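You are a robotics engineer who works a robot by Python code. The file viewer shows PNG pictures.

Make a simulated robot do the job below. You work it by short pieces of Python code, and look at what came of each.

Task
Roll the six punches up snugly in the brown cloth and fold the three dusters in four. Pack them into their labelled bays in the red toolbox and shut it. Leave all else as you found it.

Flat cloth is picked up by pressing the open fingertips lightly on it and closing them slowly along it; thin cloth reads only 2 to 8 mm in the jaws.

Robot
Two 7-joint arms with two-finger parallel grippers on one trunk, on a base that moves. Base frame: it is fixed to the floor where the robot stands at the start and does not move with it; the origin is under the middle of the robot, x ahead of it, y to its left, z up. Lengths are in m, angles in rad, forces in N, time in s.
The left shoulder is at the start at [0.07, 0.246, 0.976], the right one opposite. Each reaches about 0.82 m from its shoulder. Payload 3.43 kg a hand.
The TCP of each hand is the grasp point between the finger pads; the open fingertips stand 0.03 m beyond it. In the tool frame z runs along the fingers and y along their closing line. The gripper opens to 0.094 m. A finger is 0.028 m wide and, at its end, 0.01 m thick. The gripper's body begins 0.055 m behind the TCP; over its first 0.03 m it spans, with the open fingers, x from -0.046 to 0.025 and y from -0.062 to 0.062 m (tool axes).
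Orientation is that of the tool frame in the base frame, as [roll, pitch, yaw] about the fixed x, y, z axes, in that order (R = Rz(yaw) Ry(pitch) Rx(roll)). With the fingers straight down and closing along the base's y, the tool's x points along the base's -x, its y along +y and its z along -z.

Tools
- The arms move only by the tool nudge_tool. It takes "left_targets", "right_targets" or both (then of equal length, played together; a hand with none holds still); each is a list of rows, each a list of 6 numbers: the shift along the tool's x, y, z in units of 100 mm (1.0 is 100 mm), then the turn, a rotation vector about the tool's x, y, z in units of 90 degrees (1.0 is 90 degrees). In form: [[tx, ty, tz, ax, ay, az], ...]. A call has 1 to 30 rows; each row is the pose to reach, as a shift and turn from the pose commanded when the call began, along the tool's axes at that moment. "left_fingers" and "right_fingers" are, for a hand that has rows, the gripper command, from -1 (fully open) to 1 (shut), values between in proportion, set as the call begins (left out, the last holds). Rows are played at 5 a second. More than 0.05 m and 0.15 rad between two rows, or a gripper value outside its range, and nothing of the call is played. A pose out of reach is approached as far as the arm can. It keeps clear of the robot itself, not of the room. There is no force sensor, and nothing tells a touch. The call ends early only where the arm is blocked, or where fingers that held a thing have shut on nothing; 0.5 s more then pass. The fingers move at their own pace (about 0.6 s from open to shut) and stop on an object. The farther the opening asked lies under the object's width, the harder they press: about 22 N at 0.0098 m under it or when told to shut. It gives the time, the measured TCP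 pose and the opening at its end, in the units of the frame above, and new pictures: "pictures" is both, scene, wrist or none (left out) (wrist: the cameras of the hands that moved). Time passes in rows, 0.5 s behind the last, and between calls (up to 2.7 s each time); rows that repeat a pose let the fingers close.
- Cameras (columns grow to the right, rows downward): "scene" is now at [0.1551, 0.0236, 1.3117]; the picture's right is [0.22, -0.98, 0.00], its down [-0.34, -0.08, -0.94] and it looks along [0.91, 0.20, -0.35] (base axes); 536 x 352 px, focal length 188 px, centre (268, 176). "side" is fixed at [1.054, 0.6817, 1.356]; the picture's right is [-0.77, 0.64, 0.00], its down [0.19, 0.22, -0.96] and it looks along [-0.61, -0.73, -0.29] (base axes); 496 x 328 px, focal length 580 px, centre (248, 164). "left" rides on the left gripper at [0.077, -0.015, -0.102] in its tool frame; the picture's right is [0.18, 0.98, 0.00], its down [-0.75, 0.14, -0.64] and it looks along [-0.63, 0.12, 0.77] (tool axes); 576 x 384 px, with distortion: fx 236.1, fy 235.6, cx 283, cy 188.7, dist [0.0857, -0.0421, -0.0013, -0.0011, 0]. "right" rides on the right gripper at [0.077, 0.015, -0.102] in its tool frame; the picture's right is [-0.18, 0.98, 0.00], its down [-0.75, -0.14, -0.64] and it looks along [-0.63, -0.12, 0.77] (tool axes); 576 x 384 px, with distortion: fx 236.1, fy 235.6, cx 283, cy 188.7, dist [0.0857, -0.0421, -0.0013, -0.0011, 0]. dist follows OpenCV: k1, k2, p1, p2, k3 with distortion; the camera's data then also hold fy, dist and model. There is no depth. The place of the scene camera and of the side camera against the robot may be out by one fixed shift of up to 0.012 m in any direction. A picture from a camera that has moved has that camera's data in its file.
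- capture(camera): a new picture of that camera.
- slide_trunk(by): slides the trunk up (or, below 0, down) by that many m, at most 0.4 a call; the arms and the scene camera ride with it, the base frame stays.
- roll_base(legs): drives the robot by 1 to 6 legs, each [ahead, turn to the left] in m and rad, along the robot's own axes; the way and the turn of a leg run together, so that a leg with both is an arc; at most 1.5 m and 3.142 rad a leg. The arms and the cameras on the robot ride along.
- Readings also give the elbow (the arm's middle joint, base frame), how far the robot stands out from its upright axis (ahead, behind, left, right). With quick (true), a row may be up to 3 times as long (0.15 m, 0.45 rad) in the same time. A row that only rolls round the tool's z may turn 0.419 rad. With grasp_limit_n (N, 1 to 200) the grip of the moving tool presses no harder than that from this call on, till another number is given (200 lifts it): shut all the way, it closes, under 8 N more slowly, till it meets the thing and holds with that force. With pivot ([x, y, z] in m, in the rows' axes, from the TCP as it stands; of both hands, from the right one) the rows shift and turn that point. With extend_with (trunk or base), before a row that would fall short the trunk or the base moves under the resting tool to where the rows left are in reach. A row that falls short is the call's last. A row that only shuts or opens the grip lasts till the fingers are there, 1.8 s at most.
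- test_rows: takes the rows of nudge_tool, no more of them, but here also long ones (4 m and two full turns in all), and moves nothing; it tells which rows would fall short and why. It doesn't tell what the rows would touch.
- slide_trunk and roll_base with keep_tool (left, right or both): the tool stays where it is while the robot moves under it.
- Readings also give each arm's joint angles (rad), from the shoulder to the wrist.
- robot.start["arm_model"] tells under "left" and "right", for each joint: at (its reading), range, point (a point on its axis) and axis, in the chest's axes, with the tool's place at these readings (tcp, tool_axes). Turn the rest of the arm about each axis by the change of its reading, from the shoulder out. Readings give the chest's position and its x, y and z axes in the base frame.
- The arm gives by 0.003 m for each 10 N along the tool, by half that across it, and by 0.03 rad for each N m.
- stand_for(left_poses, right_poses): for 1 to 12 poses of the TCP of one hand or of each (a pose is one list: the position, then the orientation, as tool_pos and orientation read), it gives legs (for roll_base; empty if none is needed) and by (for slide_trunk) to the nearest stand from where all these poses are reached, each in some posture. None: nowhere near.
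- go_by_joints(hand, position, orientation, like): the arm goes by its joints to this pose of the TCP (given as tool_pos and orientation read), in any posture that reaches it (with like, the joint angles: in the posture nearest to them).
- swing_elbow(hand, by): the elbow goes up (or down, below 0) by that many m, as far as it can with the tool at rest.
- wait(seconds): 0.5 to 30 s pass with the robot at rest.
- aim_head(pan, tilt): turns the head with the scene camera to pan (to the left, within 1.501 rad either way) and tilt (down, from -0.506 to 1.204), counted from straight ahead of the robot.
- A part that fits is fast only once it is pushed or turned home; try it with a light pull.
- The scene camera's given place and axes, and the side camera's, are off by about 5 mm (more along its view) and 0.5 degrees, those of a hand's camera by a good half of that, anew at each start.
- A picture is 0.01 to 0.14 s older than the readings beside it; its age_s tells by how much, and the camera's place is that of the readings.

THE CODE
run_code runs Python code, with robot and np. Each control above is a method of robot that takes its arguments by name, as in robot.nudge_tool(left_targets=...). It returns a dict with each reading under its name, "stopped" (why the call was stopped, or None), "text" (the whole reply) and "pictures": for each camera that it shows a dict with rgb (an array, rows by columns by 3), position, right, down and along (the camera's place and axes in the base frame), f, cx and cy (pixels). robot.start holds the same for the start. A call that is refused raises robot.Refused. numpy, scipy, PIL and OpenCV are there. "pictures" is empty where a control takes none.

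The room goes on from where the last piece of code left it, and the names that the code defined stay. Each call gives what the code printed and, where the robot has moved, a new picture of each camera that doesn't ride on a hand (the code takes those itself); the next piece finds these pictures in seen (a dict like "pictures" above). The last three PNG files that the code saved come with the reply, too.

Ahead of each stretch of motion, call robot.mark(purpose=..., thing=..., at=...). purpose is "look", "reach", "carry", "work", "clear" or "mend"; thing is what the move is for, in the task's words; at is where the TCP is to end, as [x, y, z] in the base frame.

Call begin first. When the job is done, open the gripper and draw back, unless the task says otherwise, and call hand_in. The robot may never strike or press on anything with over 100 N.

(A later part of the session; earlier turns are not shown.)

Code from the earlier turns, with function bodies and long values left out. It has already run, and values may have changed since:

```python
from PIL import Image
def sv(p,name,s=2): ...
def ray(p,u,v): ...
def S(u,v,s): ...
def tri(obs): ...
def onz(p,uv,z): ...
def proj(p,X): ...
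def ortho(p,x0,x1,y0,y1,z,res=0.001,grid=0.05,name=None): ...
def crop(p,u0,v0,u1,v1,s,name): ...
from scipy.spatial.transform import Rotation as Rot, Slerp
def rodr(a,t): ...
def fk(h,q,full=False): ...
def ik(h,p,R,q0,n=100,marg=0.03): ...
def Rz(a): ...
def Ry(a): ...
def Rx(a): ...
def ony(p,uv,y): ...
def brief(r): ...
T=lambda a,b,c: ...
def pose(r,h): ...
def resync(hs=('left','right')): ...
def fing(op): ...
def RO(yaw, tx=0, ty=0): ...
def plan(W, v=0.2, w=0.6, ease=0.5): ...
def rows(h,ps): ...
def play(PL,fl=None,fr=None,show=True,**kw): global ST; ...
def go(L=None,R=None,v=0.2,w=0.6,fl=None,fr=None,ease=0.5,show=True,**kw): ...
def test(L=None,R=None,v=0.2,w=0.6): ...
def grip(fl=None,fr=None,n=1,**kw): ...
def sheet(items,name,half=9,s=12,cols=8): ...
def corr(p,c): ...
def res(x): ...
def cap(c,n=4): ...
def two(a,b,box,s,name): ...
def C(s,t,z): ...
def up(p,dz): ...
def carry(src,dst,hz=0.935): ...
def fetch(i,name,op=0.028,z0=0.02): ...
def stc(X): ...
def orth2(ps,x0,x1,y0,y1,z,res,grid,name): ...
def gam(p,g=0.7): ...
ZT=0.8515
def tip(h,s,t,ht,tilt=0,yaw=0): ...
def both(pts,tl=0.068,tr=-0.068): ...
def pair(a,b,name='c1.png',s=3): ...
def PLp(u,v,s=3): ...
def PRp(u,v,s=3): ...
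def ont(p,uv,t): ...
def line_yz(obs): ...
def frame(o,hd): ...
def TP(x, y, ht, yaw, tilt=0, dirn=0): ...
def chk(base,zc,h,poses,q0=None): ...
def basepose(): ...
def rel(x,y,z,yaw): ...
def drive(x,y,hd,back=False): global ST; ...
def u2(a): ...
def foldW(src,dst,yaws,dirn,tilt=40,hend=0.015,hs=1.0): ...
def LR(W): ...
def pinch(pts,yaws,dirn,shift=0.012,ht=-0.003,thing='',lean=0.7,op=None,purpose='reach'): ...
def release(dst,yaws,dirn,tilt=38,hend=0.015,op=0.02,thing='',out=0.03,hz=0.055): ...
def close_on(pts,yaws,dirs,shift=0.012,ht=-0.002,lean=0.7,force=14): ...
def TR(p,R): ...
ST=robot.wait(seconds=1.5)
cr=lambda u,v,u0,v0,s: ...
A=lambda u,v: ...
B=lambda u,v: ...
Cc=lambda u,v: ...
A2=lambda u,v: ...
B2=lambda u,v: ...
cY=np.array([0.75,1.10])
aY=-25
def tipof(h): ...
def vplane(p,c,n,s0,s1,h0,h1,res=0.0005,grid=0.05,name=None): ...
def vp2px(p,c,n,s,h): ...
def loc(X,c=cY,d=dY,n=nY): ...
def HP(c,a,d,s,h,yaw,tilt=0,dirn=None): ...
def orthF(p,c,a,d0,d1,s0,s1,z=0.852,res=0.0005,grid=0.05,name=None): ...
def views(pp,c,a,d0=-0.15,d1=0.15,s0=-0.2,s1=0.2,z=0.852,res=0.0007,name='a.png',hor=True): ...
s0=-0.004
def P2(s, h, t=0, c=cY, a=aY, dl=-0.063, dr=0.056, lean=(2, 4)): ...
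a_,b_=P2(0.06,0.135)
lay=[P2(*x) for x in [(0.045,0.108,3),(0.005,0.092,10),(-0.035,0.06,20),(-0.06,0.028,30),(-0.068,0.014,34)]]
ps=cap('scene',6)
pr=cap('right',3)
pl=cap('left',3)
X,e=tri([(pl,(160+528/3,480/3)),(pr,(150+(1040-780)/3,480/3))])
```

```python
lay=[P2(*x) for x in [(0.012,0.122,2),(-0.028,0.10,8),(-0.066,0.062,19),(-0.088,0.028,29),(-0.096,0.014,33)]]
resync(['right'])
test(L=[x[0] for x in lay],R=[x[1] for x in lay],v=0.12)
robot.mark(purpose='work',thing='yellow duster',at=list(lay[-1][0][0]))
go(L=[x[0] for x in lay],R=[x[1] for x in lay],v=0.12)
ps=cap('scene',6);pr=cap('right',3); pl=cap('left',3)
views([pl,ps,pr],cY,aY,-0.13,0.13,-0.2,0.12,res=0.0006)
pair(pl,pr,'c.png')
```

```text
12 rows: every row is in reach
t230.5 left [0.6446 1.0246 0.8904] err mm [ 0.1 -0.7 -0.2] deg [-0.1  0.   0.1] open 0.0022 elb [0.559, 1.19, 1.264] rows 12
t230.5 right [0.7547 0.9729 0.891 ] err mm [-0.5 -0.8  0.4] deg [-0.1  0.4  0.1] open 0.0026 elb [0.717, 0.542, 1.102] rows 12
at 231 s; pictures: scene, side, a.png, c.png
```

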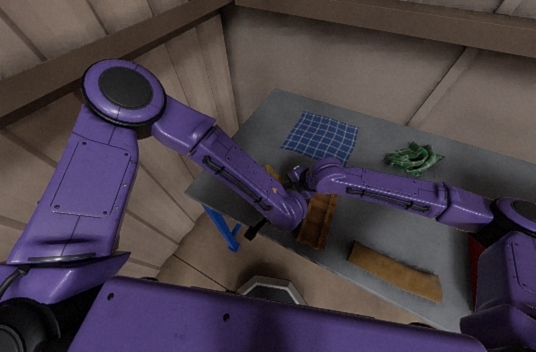

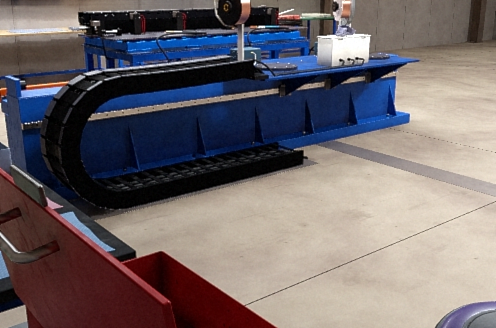

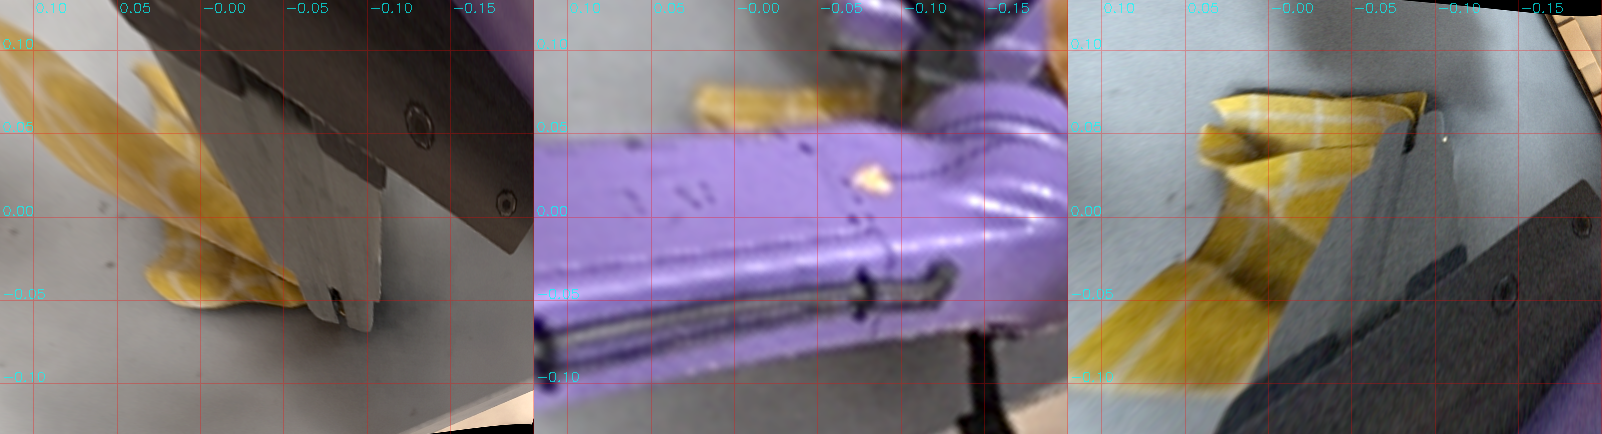

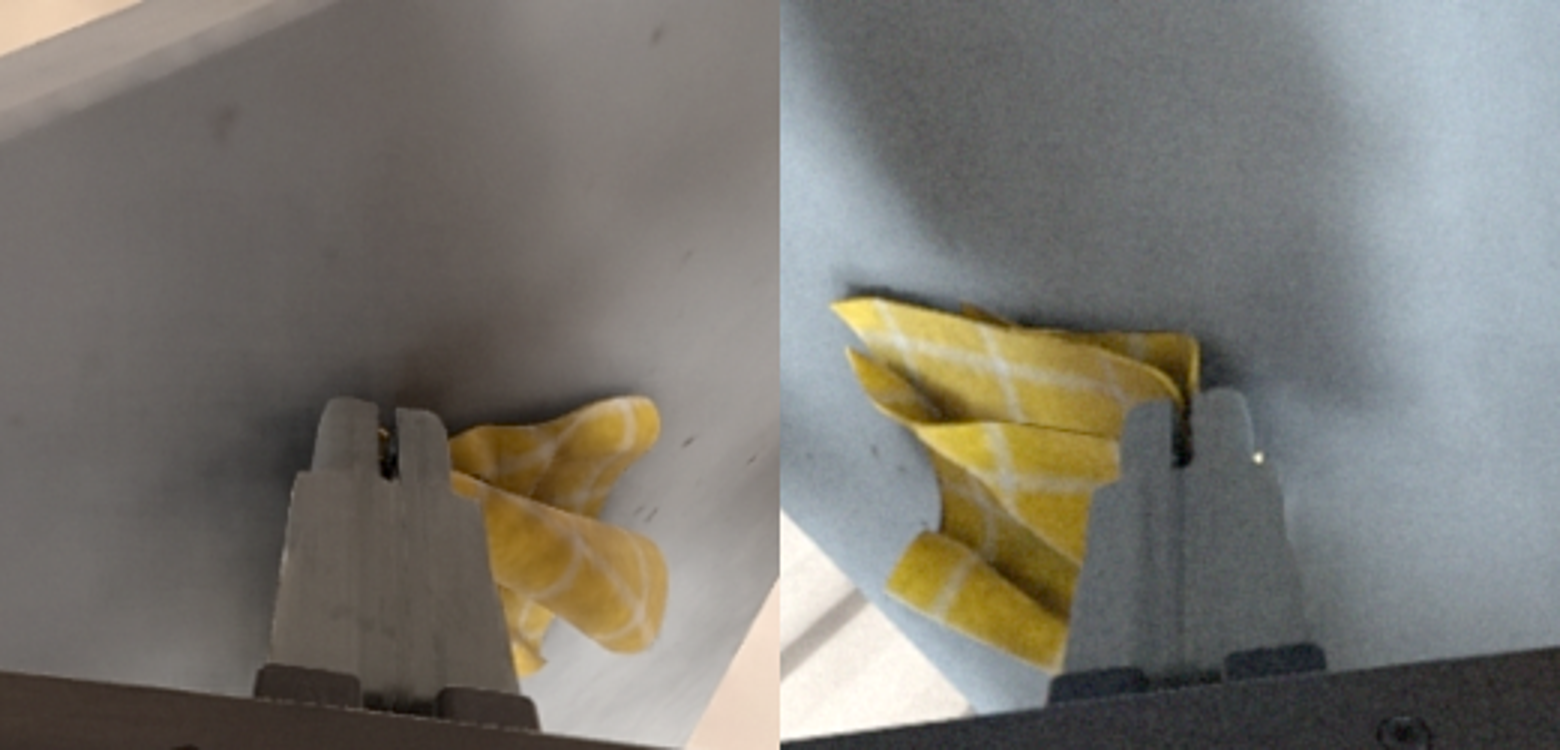

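```python
rl=[P2(*x) for x in [(-0.104,0.014,28),(-0.118,0.012,17),(-0.13,0.016,8),(-0.125,0.07,0)]]
robot.mark(purpose='clear',thing='yellow duster',at=list(rl[-1][0][0]))
WL=[x[0] for x in rl];WR=[x[1] for x in rl]
WL[-1]=HP(cY,aY,-0.085,-0.11,0.07,aY-8);WR[-1]=HP(cY,aY,0.08,-0.12,0.07,aY+170)
go(L=WL,R=WR,v=[0.05,0.05,0.06,0.12],fl=0.016,fr=0.016)
ps=cap('scene',6);pr=cap('right',3); pl=cap('left',3)
views([pl,ps,pr],cY,aY,-0.13,0.13,-0.2,0.12,res=0.0006)
Image.fromarray(np.hstack([gam(pl)['rgb'],gam(pr)['rgb']])).save('c.png')
```

```text
t232.7 left [0.6264 1.0358 0.9515] err mm [-0.1 -0.4  0. ] deg [-0.  -0.2  0.2] open 0.016 elb [0.478, 1.32, 1.243] rows 9
t232.7 right [0.7716 0.9568 0.9523] err mm [-0.2 -0.6  0.8] deg [0.1 0.4 0.2] open 0.0154 elb [0.737, 0.625, 1.186] rows 9
at 233 s; pictures: scene, side, a.png, c.png
```

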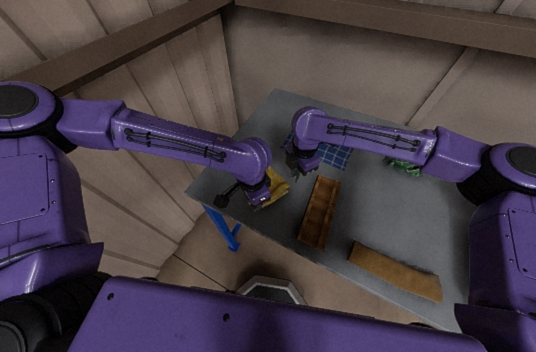

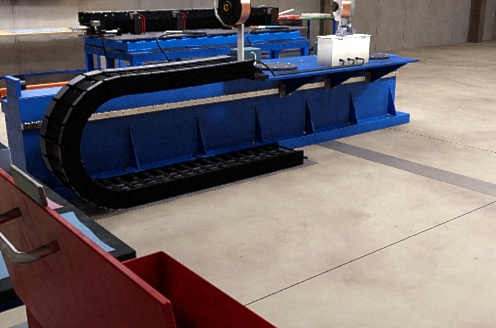

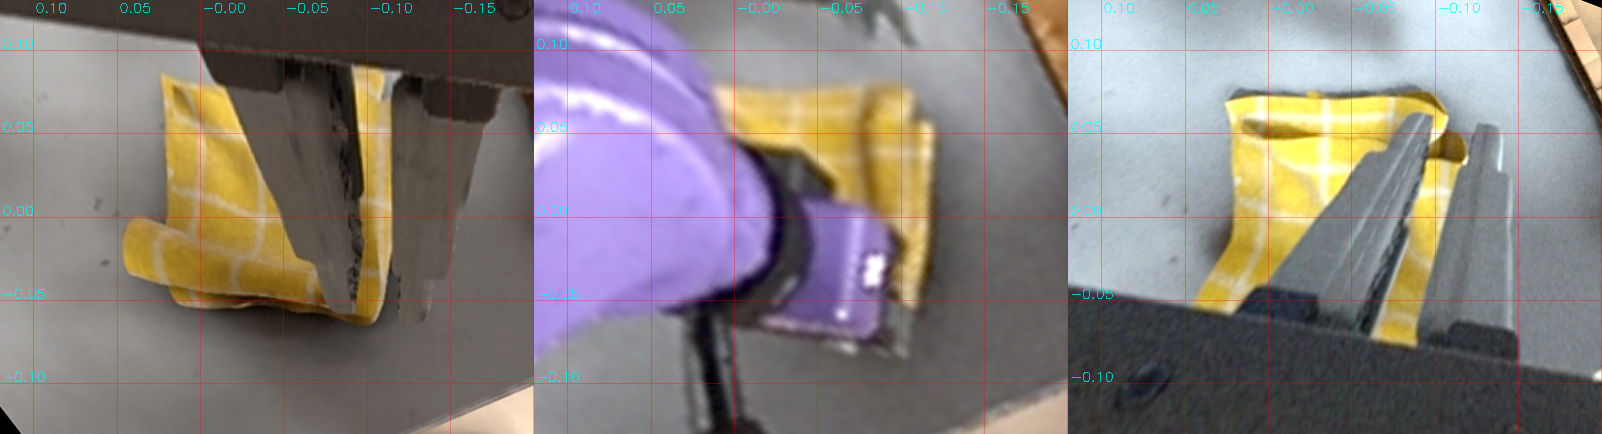

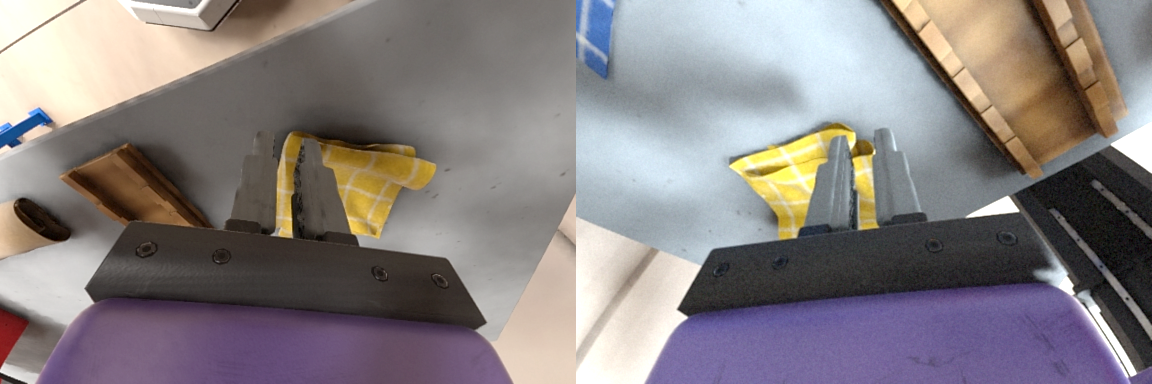

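```python
WL=[HP(cY,aY,-0.03,-0.05,0.07,aY-4),HP(cY,aY,-0.024,-0.032,0.038,aY),HP(cY,aY,-0.046,-0.03,0.014,aY),HP(cY,aY,-0.054,-0.03,0.0015,aY)]
WR=[HP(cY,aY,0.09,-0.16,0.09,aY+158),HP(cY,aY,0.095,-0.2,0.11,aY+146),HP(cY,aY,0.097,-0.23,0.12,aY+135),HP(cY,aY,0.10,-0.25,0.125,aY+128)]
test(L=WL,R=WR)
robot.mark(purpose='work',thing='yellow duster',at=list(WL[-1][0]))
go(L=WL,R=WR,v=[0.15,0.12,0.08,0.05],fl=0.05,fr=0.04)
pl=cap('left',3);pr=cap('right',3)
Image.fromarray(np.hstack([gam(pl)['rgb'],gam(pr)['rgb']])).save('c.png')
```

```text
10 rows: every row is in reach
t235.5 left [0.6882 1.0949 0.8844] err mm [-0.2 -0.7  1.4] deg [-0.   0.  -0.2] open 0.0502 elb [0.481, 1.329, 1.198] rows 12
t235.5 right [0.7353 0.8301 1.007 ] err mm [ 0.3 -1.1  0.5] deg [0.3 0.2 0.1] open 0.0406 elb [0.695, 0.498, 1.232] rows 12
at 235 s; pictures: scene, side, c.png
```

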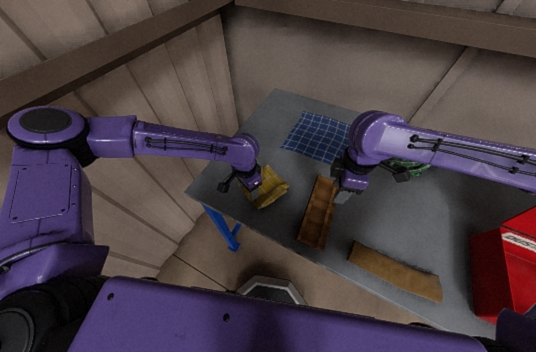

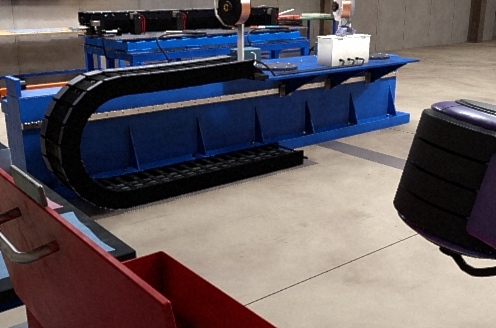

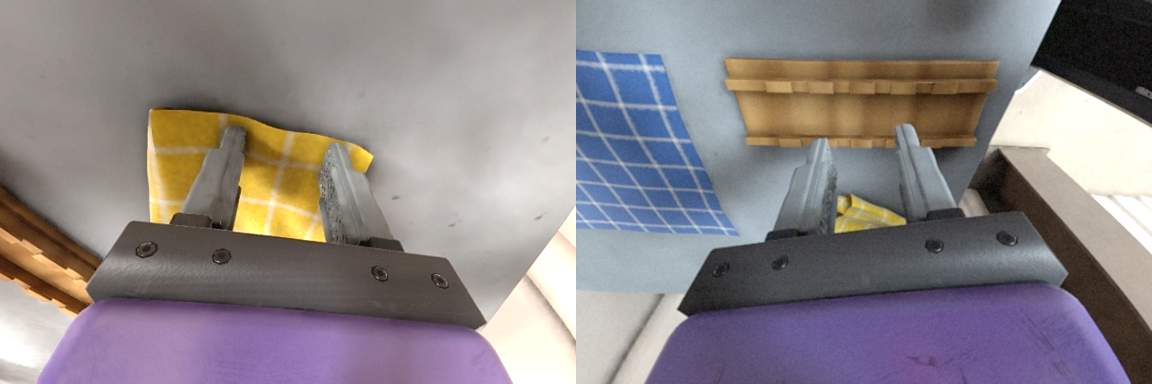

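```python
def rep(base,h,poses,zc=1.16,q0=None):
    w,o=chk(base,zc,h,poses,q0);print(h,'worst %.4f'%w,[ '%.3f/%.2f'%(e,d) for e,d,el in o],'elb y max %.2f min %.2f'%(max(el[1] for e,d,el in o),min(el[1] for e,d,el in o)))
C=(0.50,0.88,0.0)
rep(C,'left',[TP(1.06,1.055,0.1,-90),TP(1.06,1.055,0,-90),TP(1.06,1.055,0.15,-90)])
rep(C,'right',[TP(1.06,0.828,0.1,90),TP(1.06,0.828,0,90),TP(1.06,0.828,0.15,90)])
for a,c in((-42,np.array([1.04,0.93])),(42,np.array([1.04,0.90]))):
    print('a',a)
    for h,sg in(('left',1),('right',-1)):
        seq=[HP(c,a,0.06,sg*0.115,0.14,a-90*sg),HP(c,a,-0.06,sg*0.115,0.012,a-90*sg,33,a+180)]
        near=(h=='left')==(a<0)
        d=-0.06 if near else 0.06
        yaw=(a if h=='left' else a+180) if a<0 else (a-180 if h=='left' else a)
        seq+=[HP(c,a,d,0,0.04,yaw),HP(c,a,d,0,0,yaw),HP(c,a,d,0,0.14,yaw)]
        seq+=[TP(0.98,0.70+0.06*sg,0.14,-90*sg),TP(0.84,0.70+0.06*sg,0.012,-90*sg,30,180)]
        rep(C,h,seq)
print('yellow');rep(C,'right',[TP(0.75,0.85,0.1,120),TP(0.708,1.009,0.05,155),TP(0.708,1.009,0,155),TP(0.708,1.009,0.2,155),TP(0.8,0.7,0.25,90),TP(0.73,0.32,0.25,0),TP(0.73,0.32,0.02,0)])
```

```text
left worst 0.0000 ['0.000/0.50', '0.000/0.50', '0.000/0.50'] elb y max 1.28 min 1.27
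right worst 0.0000 ['0.000/0.53', '0.000/0.53', '0.000/0.53'] elb y max 0.58 min 0.57
a -42
left worst 0.0000 ['0.000/0.61', '0.000/0.43', '0.000/0.46', '0.000/0.46', '0.000/0.46', '0.000/0.55', '0.000/0.41'] elb y max 1.36 min 1.05
right worst 0.0790 ['0.000/0.47', '0.000/0.44', '0.000/0.58', '0.000/0.58', '0.000/0.58', '0.000/0.41', '0.079/0.28'] elb y max 0.70 min 0.37
a 42
left worst 0.0002 ['0.000/0.45', '0.000/0.38', '0.000/0.55', '0.000/0.55', '0.000/0.55', '0.000/0.55', '0.000/0.41'] elb y max 1.28 min 1.01
right worst 0.3876 ['0.008/0.63', '0.198/0.63', '0.129/0.63', '0.124/0.63', '0.130/0.63', '0.182/0.63', '0.388/0.63'] elb y max 0.75 min 0.64
yellow
right worst 0.0001 ['0.000/0.28', '0.000/0.40', '0.000/0.41', '0.000/0.42', '0.000/0.29', '0.000/0.39', '0.000/0.36'] elb y max 0.72 min 0.37
at 235 s; pictures: none, as the robot has not moved
```

```python
b=ST['robot x, y, heading'];fw=0.22*np.array([np.cos(b[2]),np.sin(b[2])]);print(b,np.array(b[:2])+fw)
tL=np.array([1.064,1.056])-fw;tR=np.array([1.064,0.828])-fw
WL=[HP(cY,aY,-0.054,-0.03,0.04,aY),TP(*tL,0.11,-90)]
WR=[TP(0.79,0.795,0.12,97),TP(*tR,0.11,90)]
test(L=WL,R=WR)
robot.mark(purpose='reach',thing='blue duster',at=list(TP(1.064,1.056,0.0,-90)[0]))
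go(L=WL,R=WR,fl=0.042,fr=0.042)
ps=cap('scene',6);pl=cap('left',3);pr=cap('right',3)
views([ps],cY,aY,-0.13,0.13,-0.2,0.12,res=0.0005)
Image.fromarray(np.hstack([gam(pl)['rgb'],gam(pr)['rgb']])).save('c.png')
crop(gam(ps),180,180,340,330,6,'b.png');print(ST['text'])
```

```text
[0.3049, 0.8475, 0.306] [0.51468016 0.91377431]
15 rows: every row is in reach
t238.9 left [0.8545 0.9894 0.9909] err mm [ 0.3 -0.3 -0.6] deg [-0.2  0.2  0. ] open 0.041 elb [0.579, 1.181, 1.191] rows 15
t238.9 right [0.8542 0.7609 0.9919] err mm [-0.  -0.8  0.4] deg [ 0.1  0.6 -0. ] open 0.0406 elb [0.685, 0.473, 1.212] rows 15
time_s: 238.9
left_tool_pos: [0.8545, 0.9894, 0.9909]
left_orientation: [-3.138, 0.004, 1.571]
left_opening: 0.041
left_joint angles: [1.682, 0.07, 1.454, 1.077, -0.829, -1.852, -0.29]
left_elbow: [0.579, 1.181, 1.191]
right_tool_pos: [0.8542, 0.7609, 0.9919]
right_orientation: [3.131, 0.002, -1.571]
right_opening: 0.0406
right_joint angles: [1.897, 0.977, 1.239, 1.834, -0.853, -1.773, 0.099]
right_elbow: [0.685, 0.473, 1.212]
left joints allow a turn about the tool's z of: [2.967, -3.84]
right joints allow a turn about the tool's z of: [4.189, -3.316]
trunk travel left (down, up): [-0.741, 0.099]
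robot x, y, heading: [0.3048, 0.8475, 0.306]
stands out: [0.62, 0.27, 0.31, 0.54]
chest position: [0.3074, 0.8478, 1.1617]
chest axes: [[0.9542, 0.2993, -0.0003], [-0.2993, 0.9542, 0.0], [0.0003, 0.0001, 1.0]]
head pan, tilt: [0.152, 0.979]
at 239 s; pictures: scene, side, a.png, c.png, b.png
```

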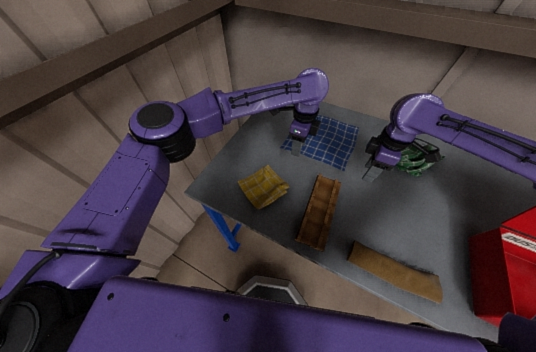

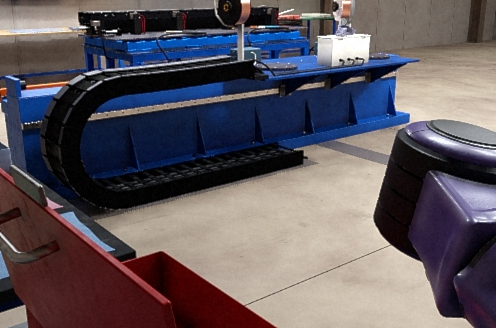

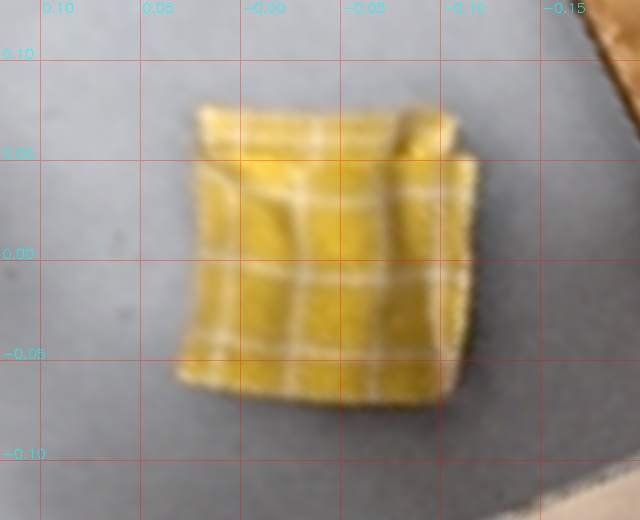

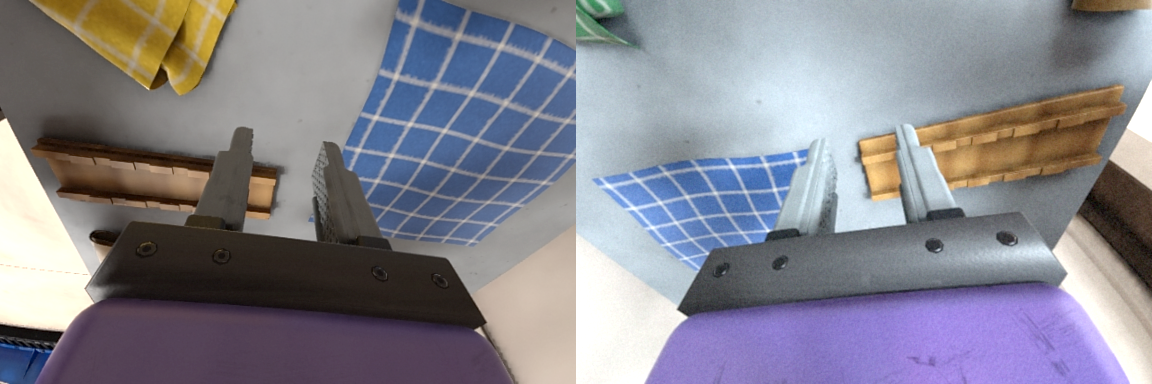

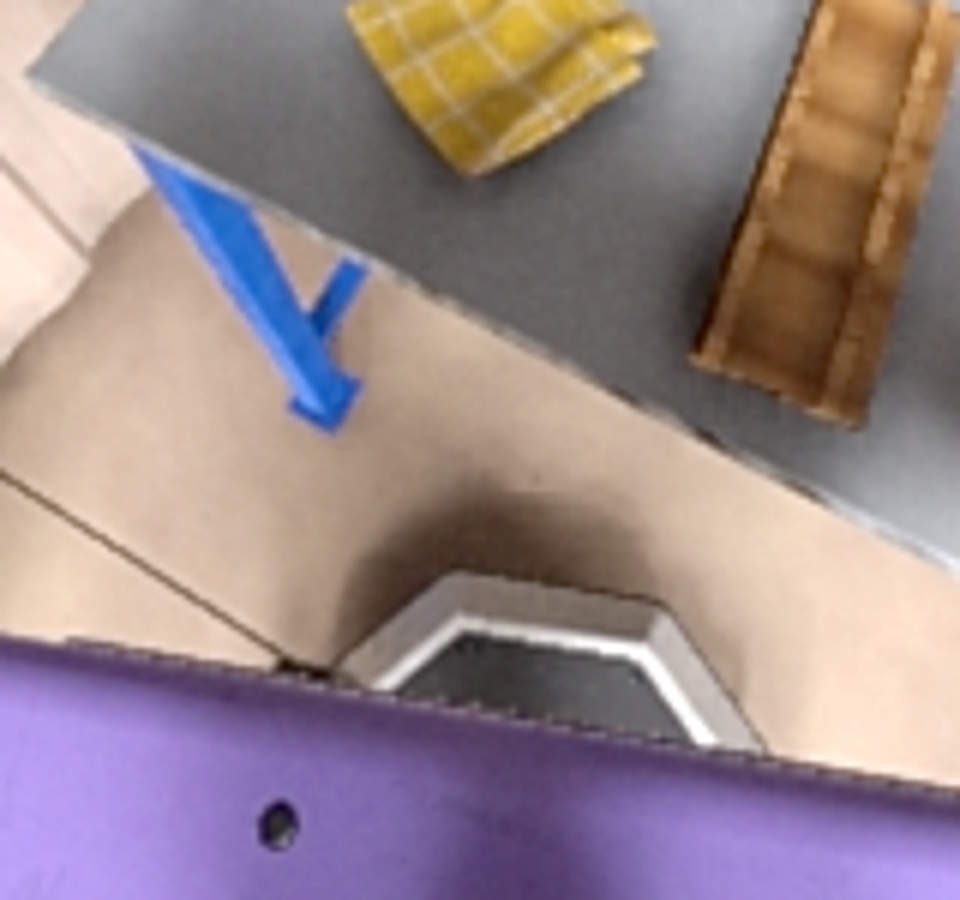

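```python
def torel(X):
    b=ST['robot x, y, heading'];c,s=np.cos(b[2]),np.sin(b[2]);d=np.array(X[:2])-b[:2];return np.array([c*d[0]+s*d[1],-s*d[0]+c*d[1]]).round(3)
for nm,uv,z in(('foot right',(360,383),0),('foot near',(333,433),0),('foot left',(290,405),0),('base FL',(455,572),0.15),('base FR',(660,600),0.15),('base L',(335,668),0.15),('wheel',(275,662),0.1),('brace',(365,265),0.15)):
    X=onz(ps,(180+uv[0]/6,180+uv[1]/6),z);print(nm,X.round(3),torel(X))
```

```text
foot right [0.657 1.231 0.   ] [0.451 0.259]
foot near [0.592 1.231 0.   ] [0.389 0.279]
foot left [0.597 1.295 0.   ] [0.414 0.338]
base FL [0.513 1.015 0.15 ] [0.25  0.097]
base FR [0.58  0.819 0.15 ] [ 0.253 -0.11 ]
base L [0.39  1.082 0.15 ] [0.152 0.198]
wheel [0.367 1.147 0.1  ] [0.149 0.267]
brace [0.751 1.258 0.15 ] [0.549 0.257]
at 239 s; pictures: none, as the robot has not moved
```

```python
robot.mark(purpose='reach',thing='blue duster',at=list(TP(1.064,1.056,0.0,-90)[0]))
ST=robot.roll_base(legs=[[0.22,0]]);resync();brief(ST)
ps=cap('scene',6);pl=cap('left',3);pr=cap('right',3)
cB=np.array([1.06,0.942])
views([pl,ps,pr],cB,0,-0.18,0.18,-0.18,0.18,res=0.0006)
Image.fromarray(np.hstack([gam(pl)['rgb'],gam(pr)['rgb']])).save('c.png')
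```

```text
t 241.0 stopped None base [0.5182, 0.9121, 0.307] chest [0.5183, 0.9139, 1.1617]
  left [1.0647, 1.057, 0.9907] [-3.142, 0.002, 1.574] open 0.041 q [1.686, 0.073, 1.452, 1.086, -0.834, -1.848, -0.286] elb [0.788, 1.249, 1.192]
  right [1.0651, 0.8283, 0.9914] [3.136, -0.005, -1.569] open 0.0406 q [1.899, 0.976, 1.236, 1.838, -0.857, -1.775, 0.106] elb [0.895, 0.54, 1.212]
at 241 s; pictures: scene, side, a.png, c.png
```

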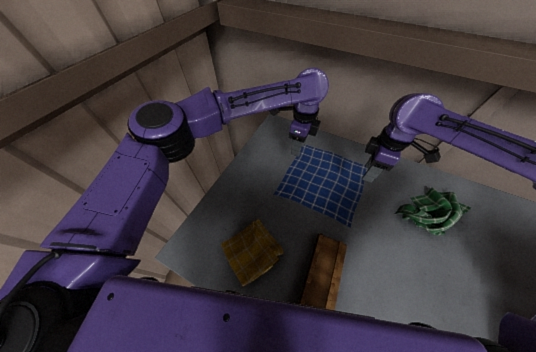

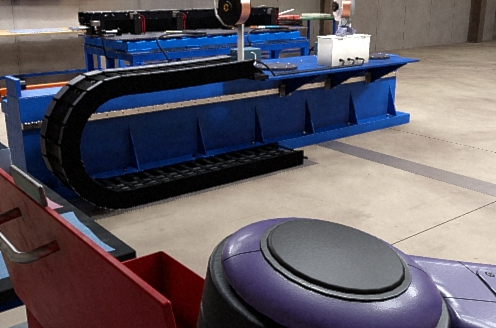

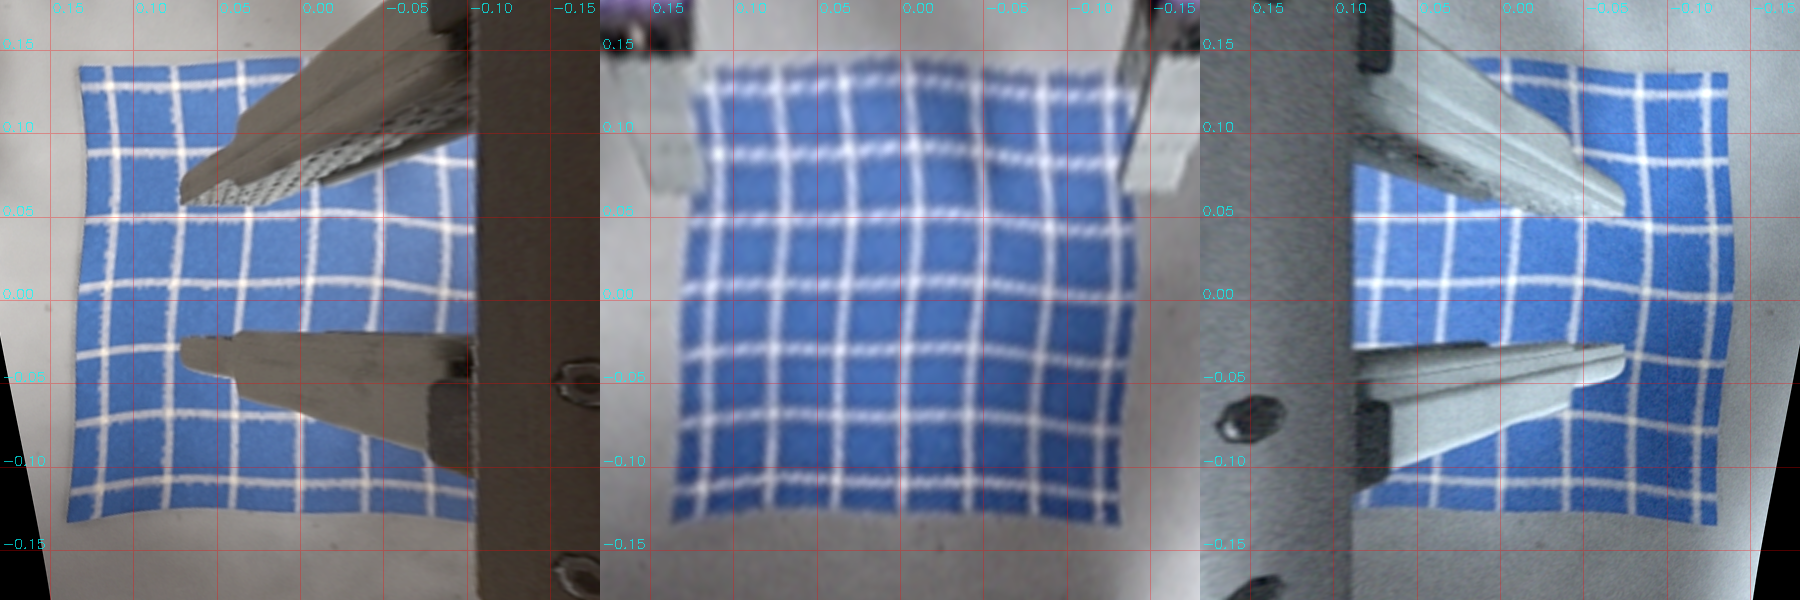

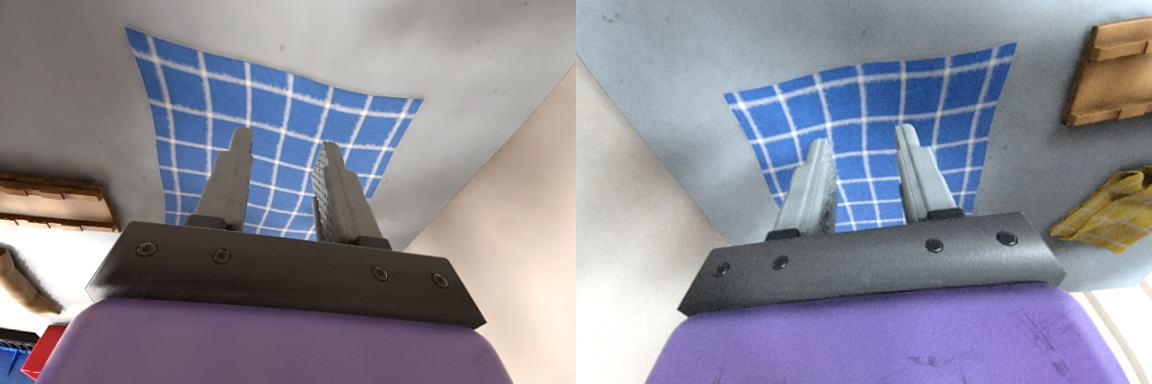

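```python
c2=np.array([0.975,1.04]);a2=-25
pinL=TP(1.071,1.055,-0.002,-90);pinR=TP(1.068,0.823,-0.002,90)
def two_line(c,a,d,half,h,t=0,dirn=None):
    dn=a+180 if dirn is None else dirn
    return HP(c,a,d,half,h,a-90,t,dn),HP(c,a,d,-half,h,a+90,t,dn)
seq=[(pinL,pinR),(TP(1.068,1.075,0.07,-95),TP(1.045,0.845,0.07,85)),two_line(c2,a2,0.075,0.115,0.145)]
seq+=[two_line(c2,a2,d,0.116,h,t) for d,h,t in[(0.035,0.118,2),(-0.005,0.09,10),(-0.036,0.055,20),(-0.052,0.026,29),(-0.058,0.012,33),(-0.09,0.012,8)]]
seq+=[(HP(c2,a2,-0.064,0,0.04,a2),HP(c2,a2,0.056,0,0.04,a2+180)),(HP(c2,a2,-0.064,0,0.0,a2),HP(c2,a2,0.056,0,0.0,a2+180))]
c3=np.array([0.98,1.14])
seq+=[two_line(c3,0,d,0.06,h,t) for d,h,t in[(0.075,0.135,0),(-0.06,0.014,30)]]
test(L=[x[0] for x in seq],R=[x[1] for x in seq])
b=ST['robot x, y, heading']
rep(b,'left',[x[0] for x in seq]);rep(b,'right',[x[1] for x in seq])
for hd in (0,8,17.5):
    print(hd);rep((b[0],b[1],np.radians(hd)),'right',[TP(0.95,0.95,0.1,90),TP(0.92,1.14,0.05,90),TP(0.92,1.14,0,90),TP(0.92,1.14,0.16,90),TP(0.9,0.7,0.25,45),TP(0.73,0.36,0.25,0),TP(0.73,0.26,0.02,0)])
```

```text
51 rows: every row is in reach
left worst 0.0238 ['0.000/0.50', '0.000/0.49', '0.000/0.51', '0.000/0.46', '0.000/0.40', '0.000/0.34', '0.000/0.31', '0.000/0.30', '0.000/0.34', '0.000/0.35', '0.000/0.35', '0.000/0.47', '0.024/0.28'] elb y max 1.45 min 1.29
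right worst 0.0264 ['0.000/0.51', '0.000/0.49', '0.000/0.47', '0.000/0.44', '0.000/0.41', '0.000/0.40', '0.000/0.40', '0.000/0.40', '0.000/0.40', '0.000/0.56', '0.000/0.57', '0.026/0.61', '0.000/0.48'] elb y max 0.79 min 0.57
0
right worst 0.0542 ['0.000/0.46', '0.050/0.57', '0.054/0.57', '0.048/0.57', '0.000/0.35', '0.000/0.37', '0.003/0.44'] elb y max 0.79 min 0.42
8
right worst 0.0523 ['0.000/0.46', '0.048/0.57', '0.052/0.57', '0.039/0.57', '0.000/0.35', '0.000/0.37', '0.004/0.44'] elb y max 0.79 min 0.42
17.5
right worst 0.0499 ['0.000/0.46', '0.045/0.57', '0.050/0.57', '0.044/0.57', '0.000/0.35', '0.000/0.37', '0.000/0.44'] elb y max 0.79 min 0.42
at 241 s; pictures: scene, side
```

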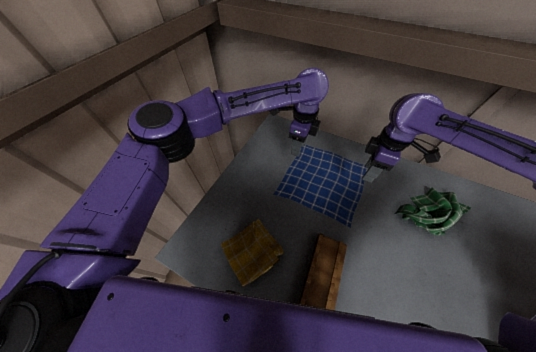

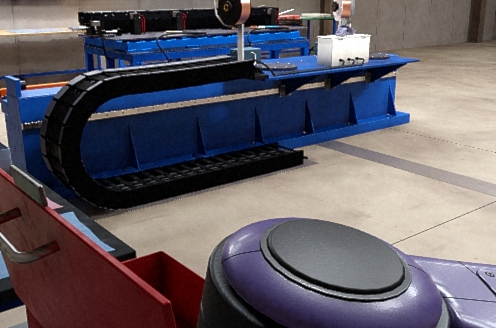

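```python
def bdeg():
    b=ST['robot x, y, heading'];return (b[0],b[1],np.degrees(b[2]))
c2=np.array([1.02,0.94]);a2=0
seq=[(pinL,pinR),two_line(c2,a2,0.07,0.116,0.145)]
seq+=[two_line(c2,a2,d,0.116,h,t) for d,h,t in[(0.035,0.118,2),(-0.005,0.09,10),(-0.036,0.055,20),(-0.052,0.026,29),(-0.058,0.012,33),(-0.09,0.012,8)]]
seq+=[(HP(c2,a2,-0.064,0,0.04,a2),HP(c2,a2,0.056,0,0.04,a2+180)),(HP(c2,a2,-0.064,0,0.0,a2),HP(c2,a2,0.056,0,0.0,a2+180))]
seq+=[P2(s,h,t,c2,a2) for s,h,t in[(0.11,0.14,0),(-0.04,0.014,30)]]
test(L=[x[0] for x in seq],R=[x[1] for x in seq])
rep(bdeg(),'left',[x[0] for x in seq]);rep(bdeg(),'right',[x[1] for x in seq])
for hd in (-20,-10,0):
    print(hd)
    for P,yw in(((1.02,0.92),0),((0.708,1.009),155),((0.708,1.009),-25),((0.87,0.64),118)):
        rep((b[0],b[1],hd),'right',[TP(0.95,0.8,0.1,90),TP(*P,0.05,yw),TP(*P,0,yw),TP(*P,0.16,yw),TP(0.9,0.7,0.25,45),TP(0.73,0.36,0.25,0),TP(0.73,0.26,0.02,0)])
```

```text
45 rows: left hand would fall short: row 30 (row 30: joint 2 at its end (1 is at the shoulder); short by 0.026 m and 0.052 rad; no clear posture reaches the last pose from here; it does with the tool turned by [-0.262, 0.0, 0.0] rad about the base axes; with extend_with the robot looks for a place from which the rows are in reach)
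right hand would fall short: row 10 (row 10: joint 4 at its end (1 is at the shoulder); short by 0.01 m and 0.017 rad; another posture of the arm reaches the last pose; with extend_with the robot looks for a place from which the rows are in reach)
left worst 0.0508 ['0.000/0.58', '0.000/0.59', '0.000/0.55', '0.000/0.48', '0.000/0.42', '0.000/0.38', '0.000/0.37', '0.000/0.41', '0.000/0.50', '0.000/0.51', '0.000/0.46', '0.051/0.56'] elb y max 1.36 min 1.13
right worst 0.0247 ['0.000/0.44', '0.000/0.45', '0.000/0.41', '0.000/0.34', '0.000/0.28', '0.019/0.28', '0.025/0.28', '0.000/0.28', '0.000/0.48', '0.000/0.49', '0.000/0.56', '0.000/0.45'] elb y max 0.75 min 0.50
-20
right worst 0.0017 ['0.000/0.47', '0.000/0.58', '0.002/0.59', '0.000/0.59', '0.000/0.43', '0.000/0.41', '0.000/0.46'] elb y max 0.68 min 0.37
right worst 0.0002 ['0.000/0.47', '0.000/0.41', '0.000/0.42', '0.000/0.42', '0.000/0.43', '0.000/0.41', '0.000/0.46'] elb y max 0.68 min 0.38
right worst 0.0039 ['0.000/0.47', '0.004/0.41', '0.000/0.42', '0.000/0.42', '0.000/0.43', '0.000/0.41', '0.000/0.46'] elb y max 0.68 min 0.37
right worst 0.0001 ['0.000/0.47', '0.000/0.37', '0.000/0.38', '0.000/0.38', '0.000/0.43', '0.000/0.41', '0.000/0.46'] elb y max 0.53 min 0.38
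-10
right worst 0.0001 ['0.000/0.43', '0.000/0.54', '0.000/0.55', '0.000/0.55', '0.000/0.39', '0.000/0.39', '0.000/0.44'] elb y max 0.67 min 0.39
right worst 0.0002 ['0.000/0.43', '0.000/0.39', '0.000/0.40', '0.000/0.39', '0.000/0.39', '0.000/0.39', '0.000/0.44'] elb y max 0.71 min 0.39
right worst 0.0002 ['0.000/0.43', '0.000/0.39', '0.000/0.40', '0.000/0.39', '0.000/0.39', '0.000/0.39', '0.000/0.44'] elb y max 0.73 min 0.39
right worst 0.0001 ['0.000/0.43', '0.000/0.33', '0.000/0.34', '0.000/0.33', '0.000/0.39', '0.000/0.39', '0.000/0.44'] elb y max 0.51 min 0.39
0
right worst 0.0035 ['0.000/0.39', '0.000/0.50', '0.000/0.51', '0.000/0.51', '0.000/0.35', '0.000/0.37', '0.003/0.44'] elb y max 0.65 min 0.42
right worst 0.0035 ['0.000/0.39', '0.000/0.37', '0.000/0.37', '0.000/0.37', '0.000/0.35', '0.000/0.37', '0.003/0.44'] elb y max 0.73 min 0.42
right worst 0.0035 ['0.000/0.39', '0.000/0.37', '0.000/0.37', '0.000/0.37', '0.000/0.35', '0.000/0.37', '0.003/0.44'] elb y max 0.78 min 0.42
right worst 0.0035 ['0.000/0.39', '0.000/0.29', '0.000/0.30', '0.000/0.29', '0.000/0.35', '0.000/0.37', '0.003/0.44'] elb y max 0.50 min 0.38
at 241 s; pictures: scene, side
```

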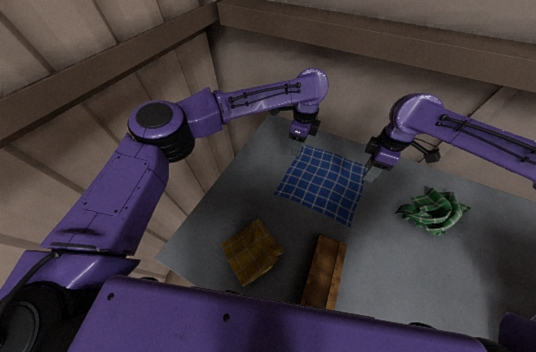

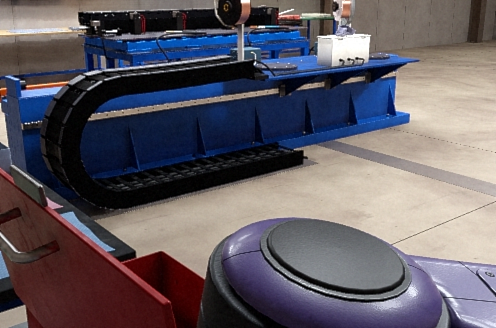

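```python
robot.mark(purpose='reach',thing='blue duster',at=list(pinL[0]))
go(L=[TP(1.071,1.055,0.02,-90),pinL],R=[TP(1.068,0.823,0.02,90),pinR],v=[0.18,0.05],fl=0.042,fr=0.042)
robot.mark(purpose='work',thing='blue duster',at=list(pinL[0]))
grip(0,0,n=1,grasp_limit_n=7.9)
pr=cap('right',3); pl=cap('left',3)
pair(pl,pr,'c.png')
```

```text
t242.8 left [1.0693 1.0548 0.8815] err mm [-1.7 -0.2  2. ] deg [ 0.  -0.1  0.2] open 0.041 elb [0.792, 1.233, 1.135] rows 8
t242.8 right [1.0668 0.8232 0.882 ] err mm [-1.2  0.2  2.5] deg [-0.1 -0.2  0.1] open 0.0406 elb [0.905, 0.547, 1.172] rows 8
t246.2 left [1.0689 1.0549 0.8816] err mm [-2.1 -0.1  2.1] deg [ 0.  -0.1  0.1] open 0.0026 elb [0.792, 1.233, 1.135] rows 1
t246.2 right [1.0659 0.8233 0.8821] err mm [-2.1  0.3  2.6] deg [ 0.  -0.4  0.1] open 0.0026 elb [0.904, 0.546, 1.172] rows 1
at 246 s; pictures: scene, side, c.png
```

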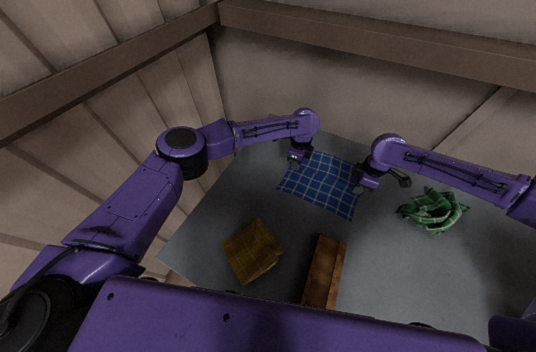

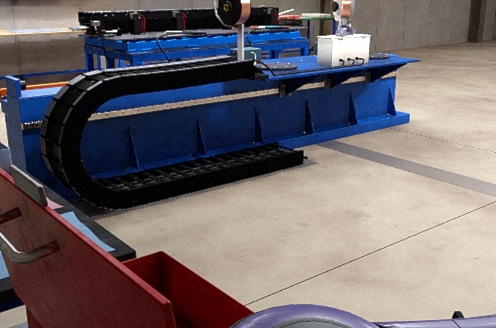

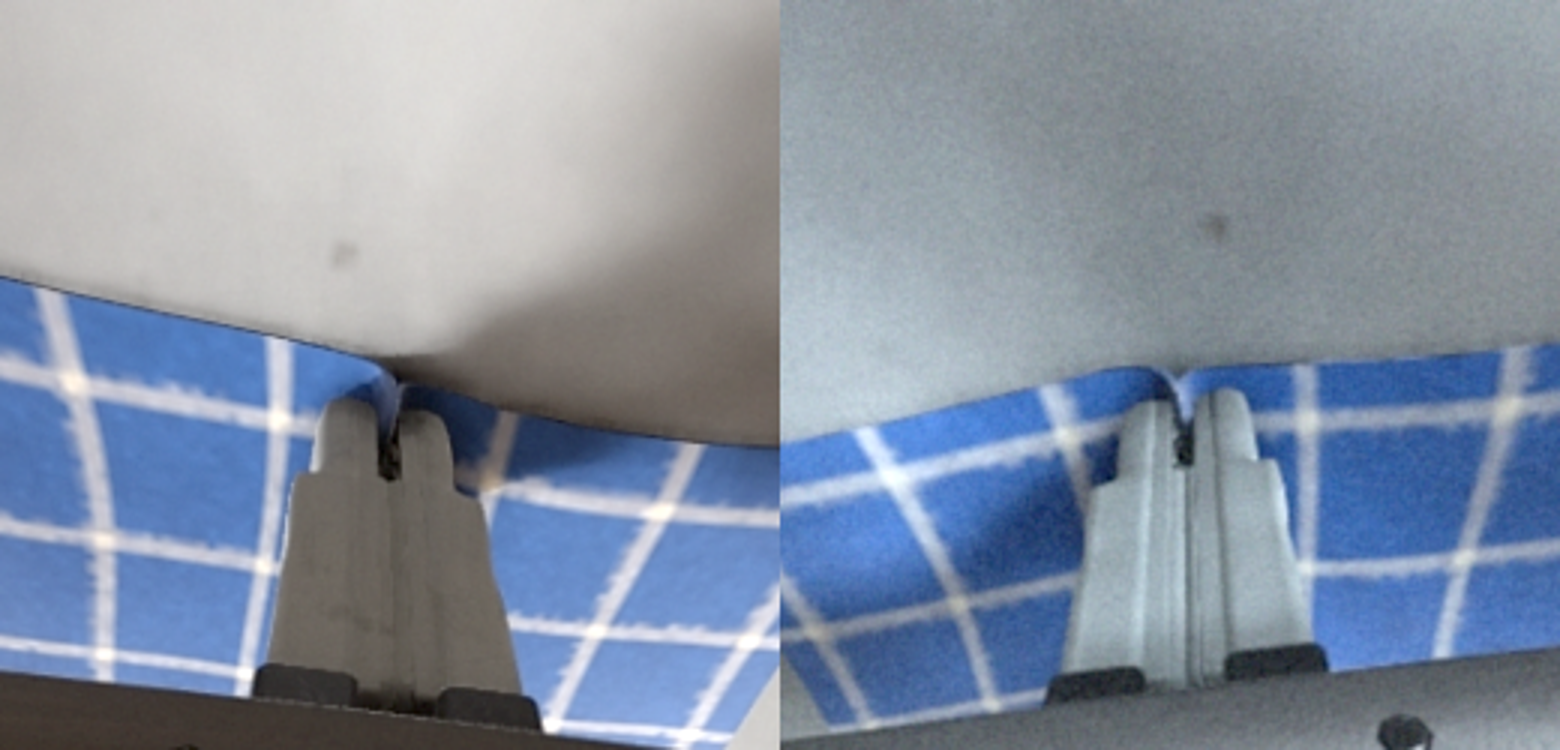

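```python
c2=np.array([1.025,0.958]);a2=-5
st=two_line(c2,a2,0.068,0.116,0.145)
lay=[two_line(c2,a2,d,0.116,h,t) for d,h,t in[(0.03,0.116,2),(-0.008,0.09,8),(-0.036,0.055,16),(-0.052,0.026,22),(-0.058,0.012,25),(-0.09,0.012,8)]]
WL=[TP(1.074,1.056,0.03,-90),st[0]];WR=[TP(1.068,0.824,0.03,90),st[1]]
test(L=WL+[x[0] for x in lay],R=WR+[x[1] for x in lay])
robot.mark(purpose='work',thing='blue duster',at=list(st[0][0]))
go(L=WL,R=WR,v=0.12,fl=0,fr=0,grasp_limit_n=14)
ps=cap('scene',6);pr=cap('right',3); pl=cap('left',3)
pair(pl,pr,'c.png');vplane(gam(ps),c2+0.068*u2(a2),u2(a2+90),-0.2,0.2,-0.05,0.2,name='a.png');
```

```text
15 rows: every row is in reach
t248.6 left [1.101  1.0671 1.0276] err mm [-1.9 -0.5  1.1] deg [-0.2 -0.  -0.1] open 0.0026 elb [0.795, 1.206, 1.2] rows 9
t248.6 right [1.0817 0.8359 1.0274] err mm [-0.9 -0.6  0.9] deg [ 0.   0.2 -0.1] open 0.0026 elb [0.9, 0.554, 1.229] rows 9
at 249 s; pictures: scene, side, c.png, a.png
```

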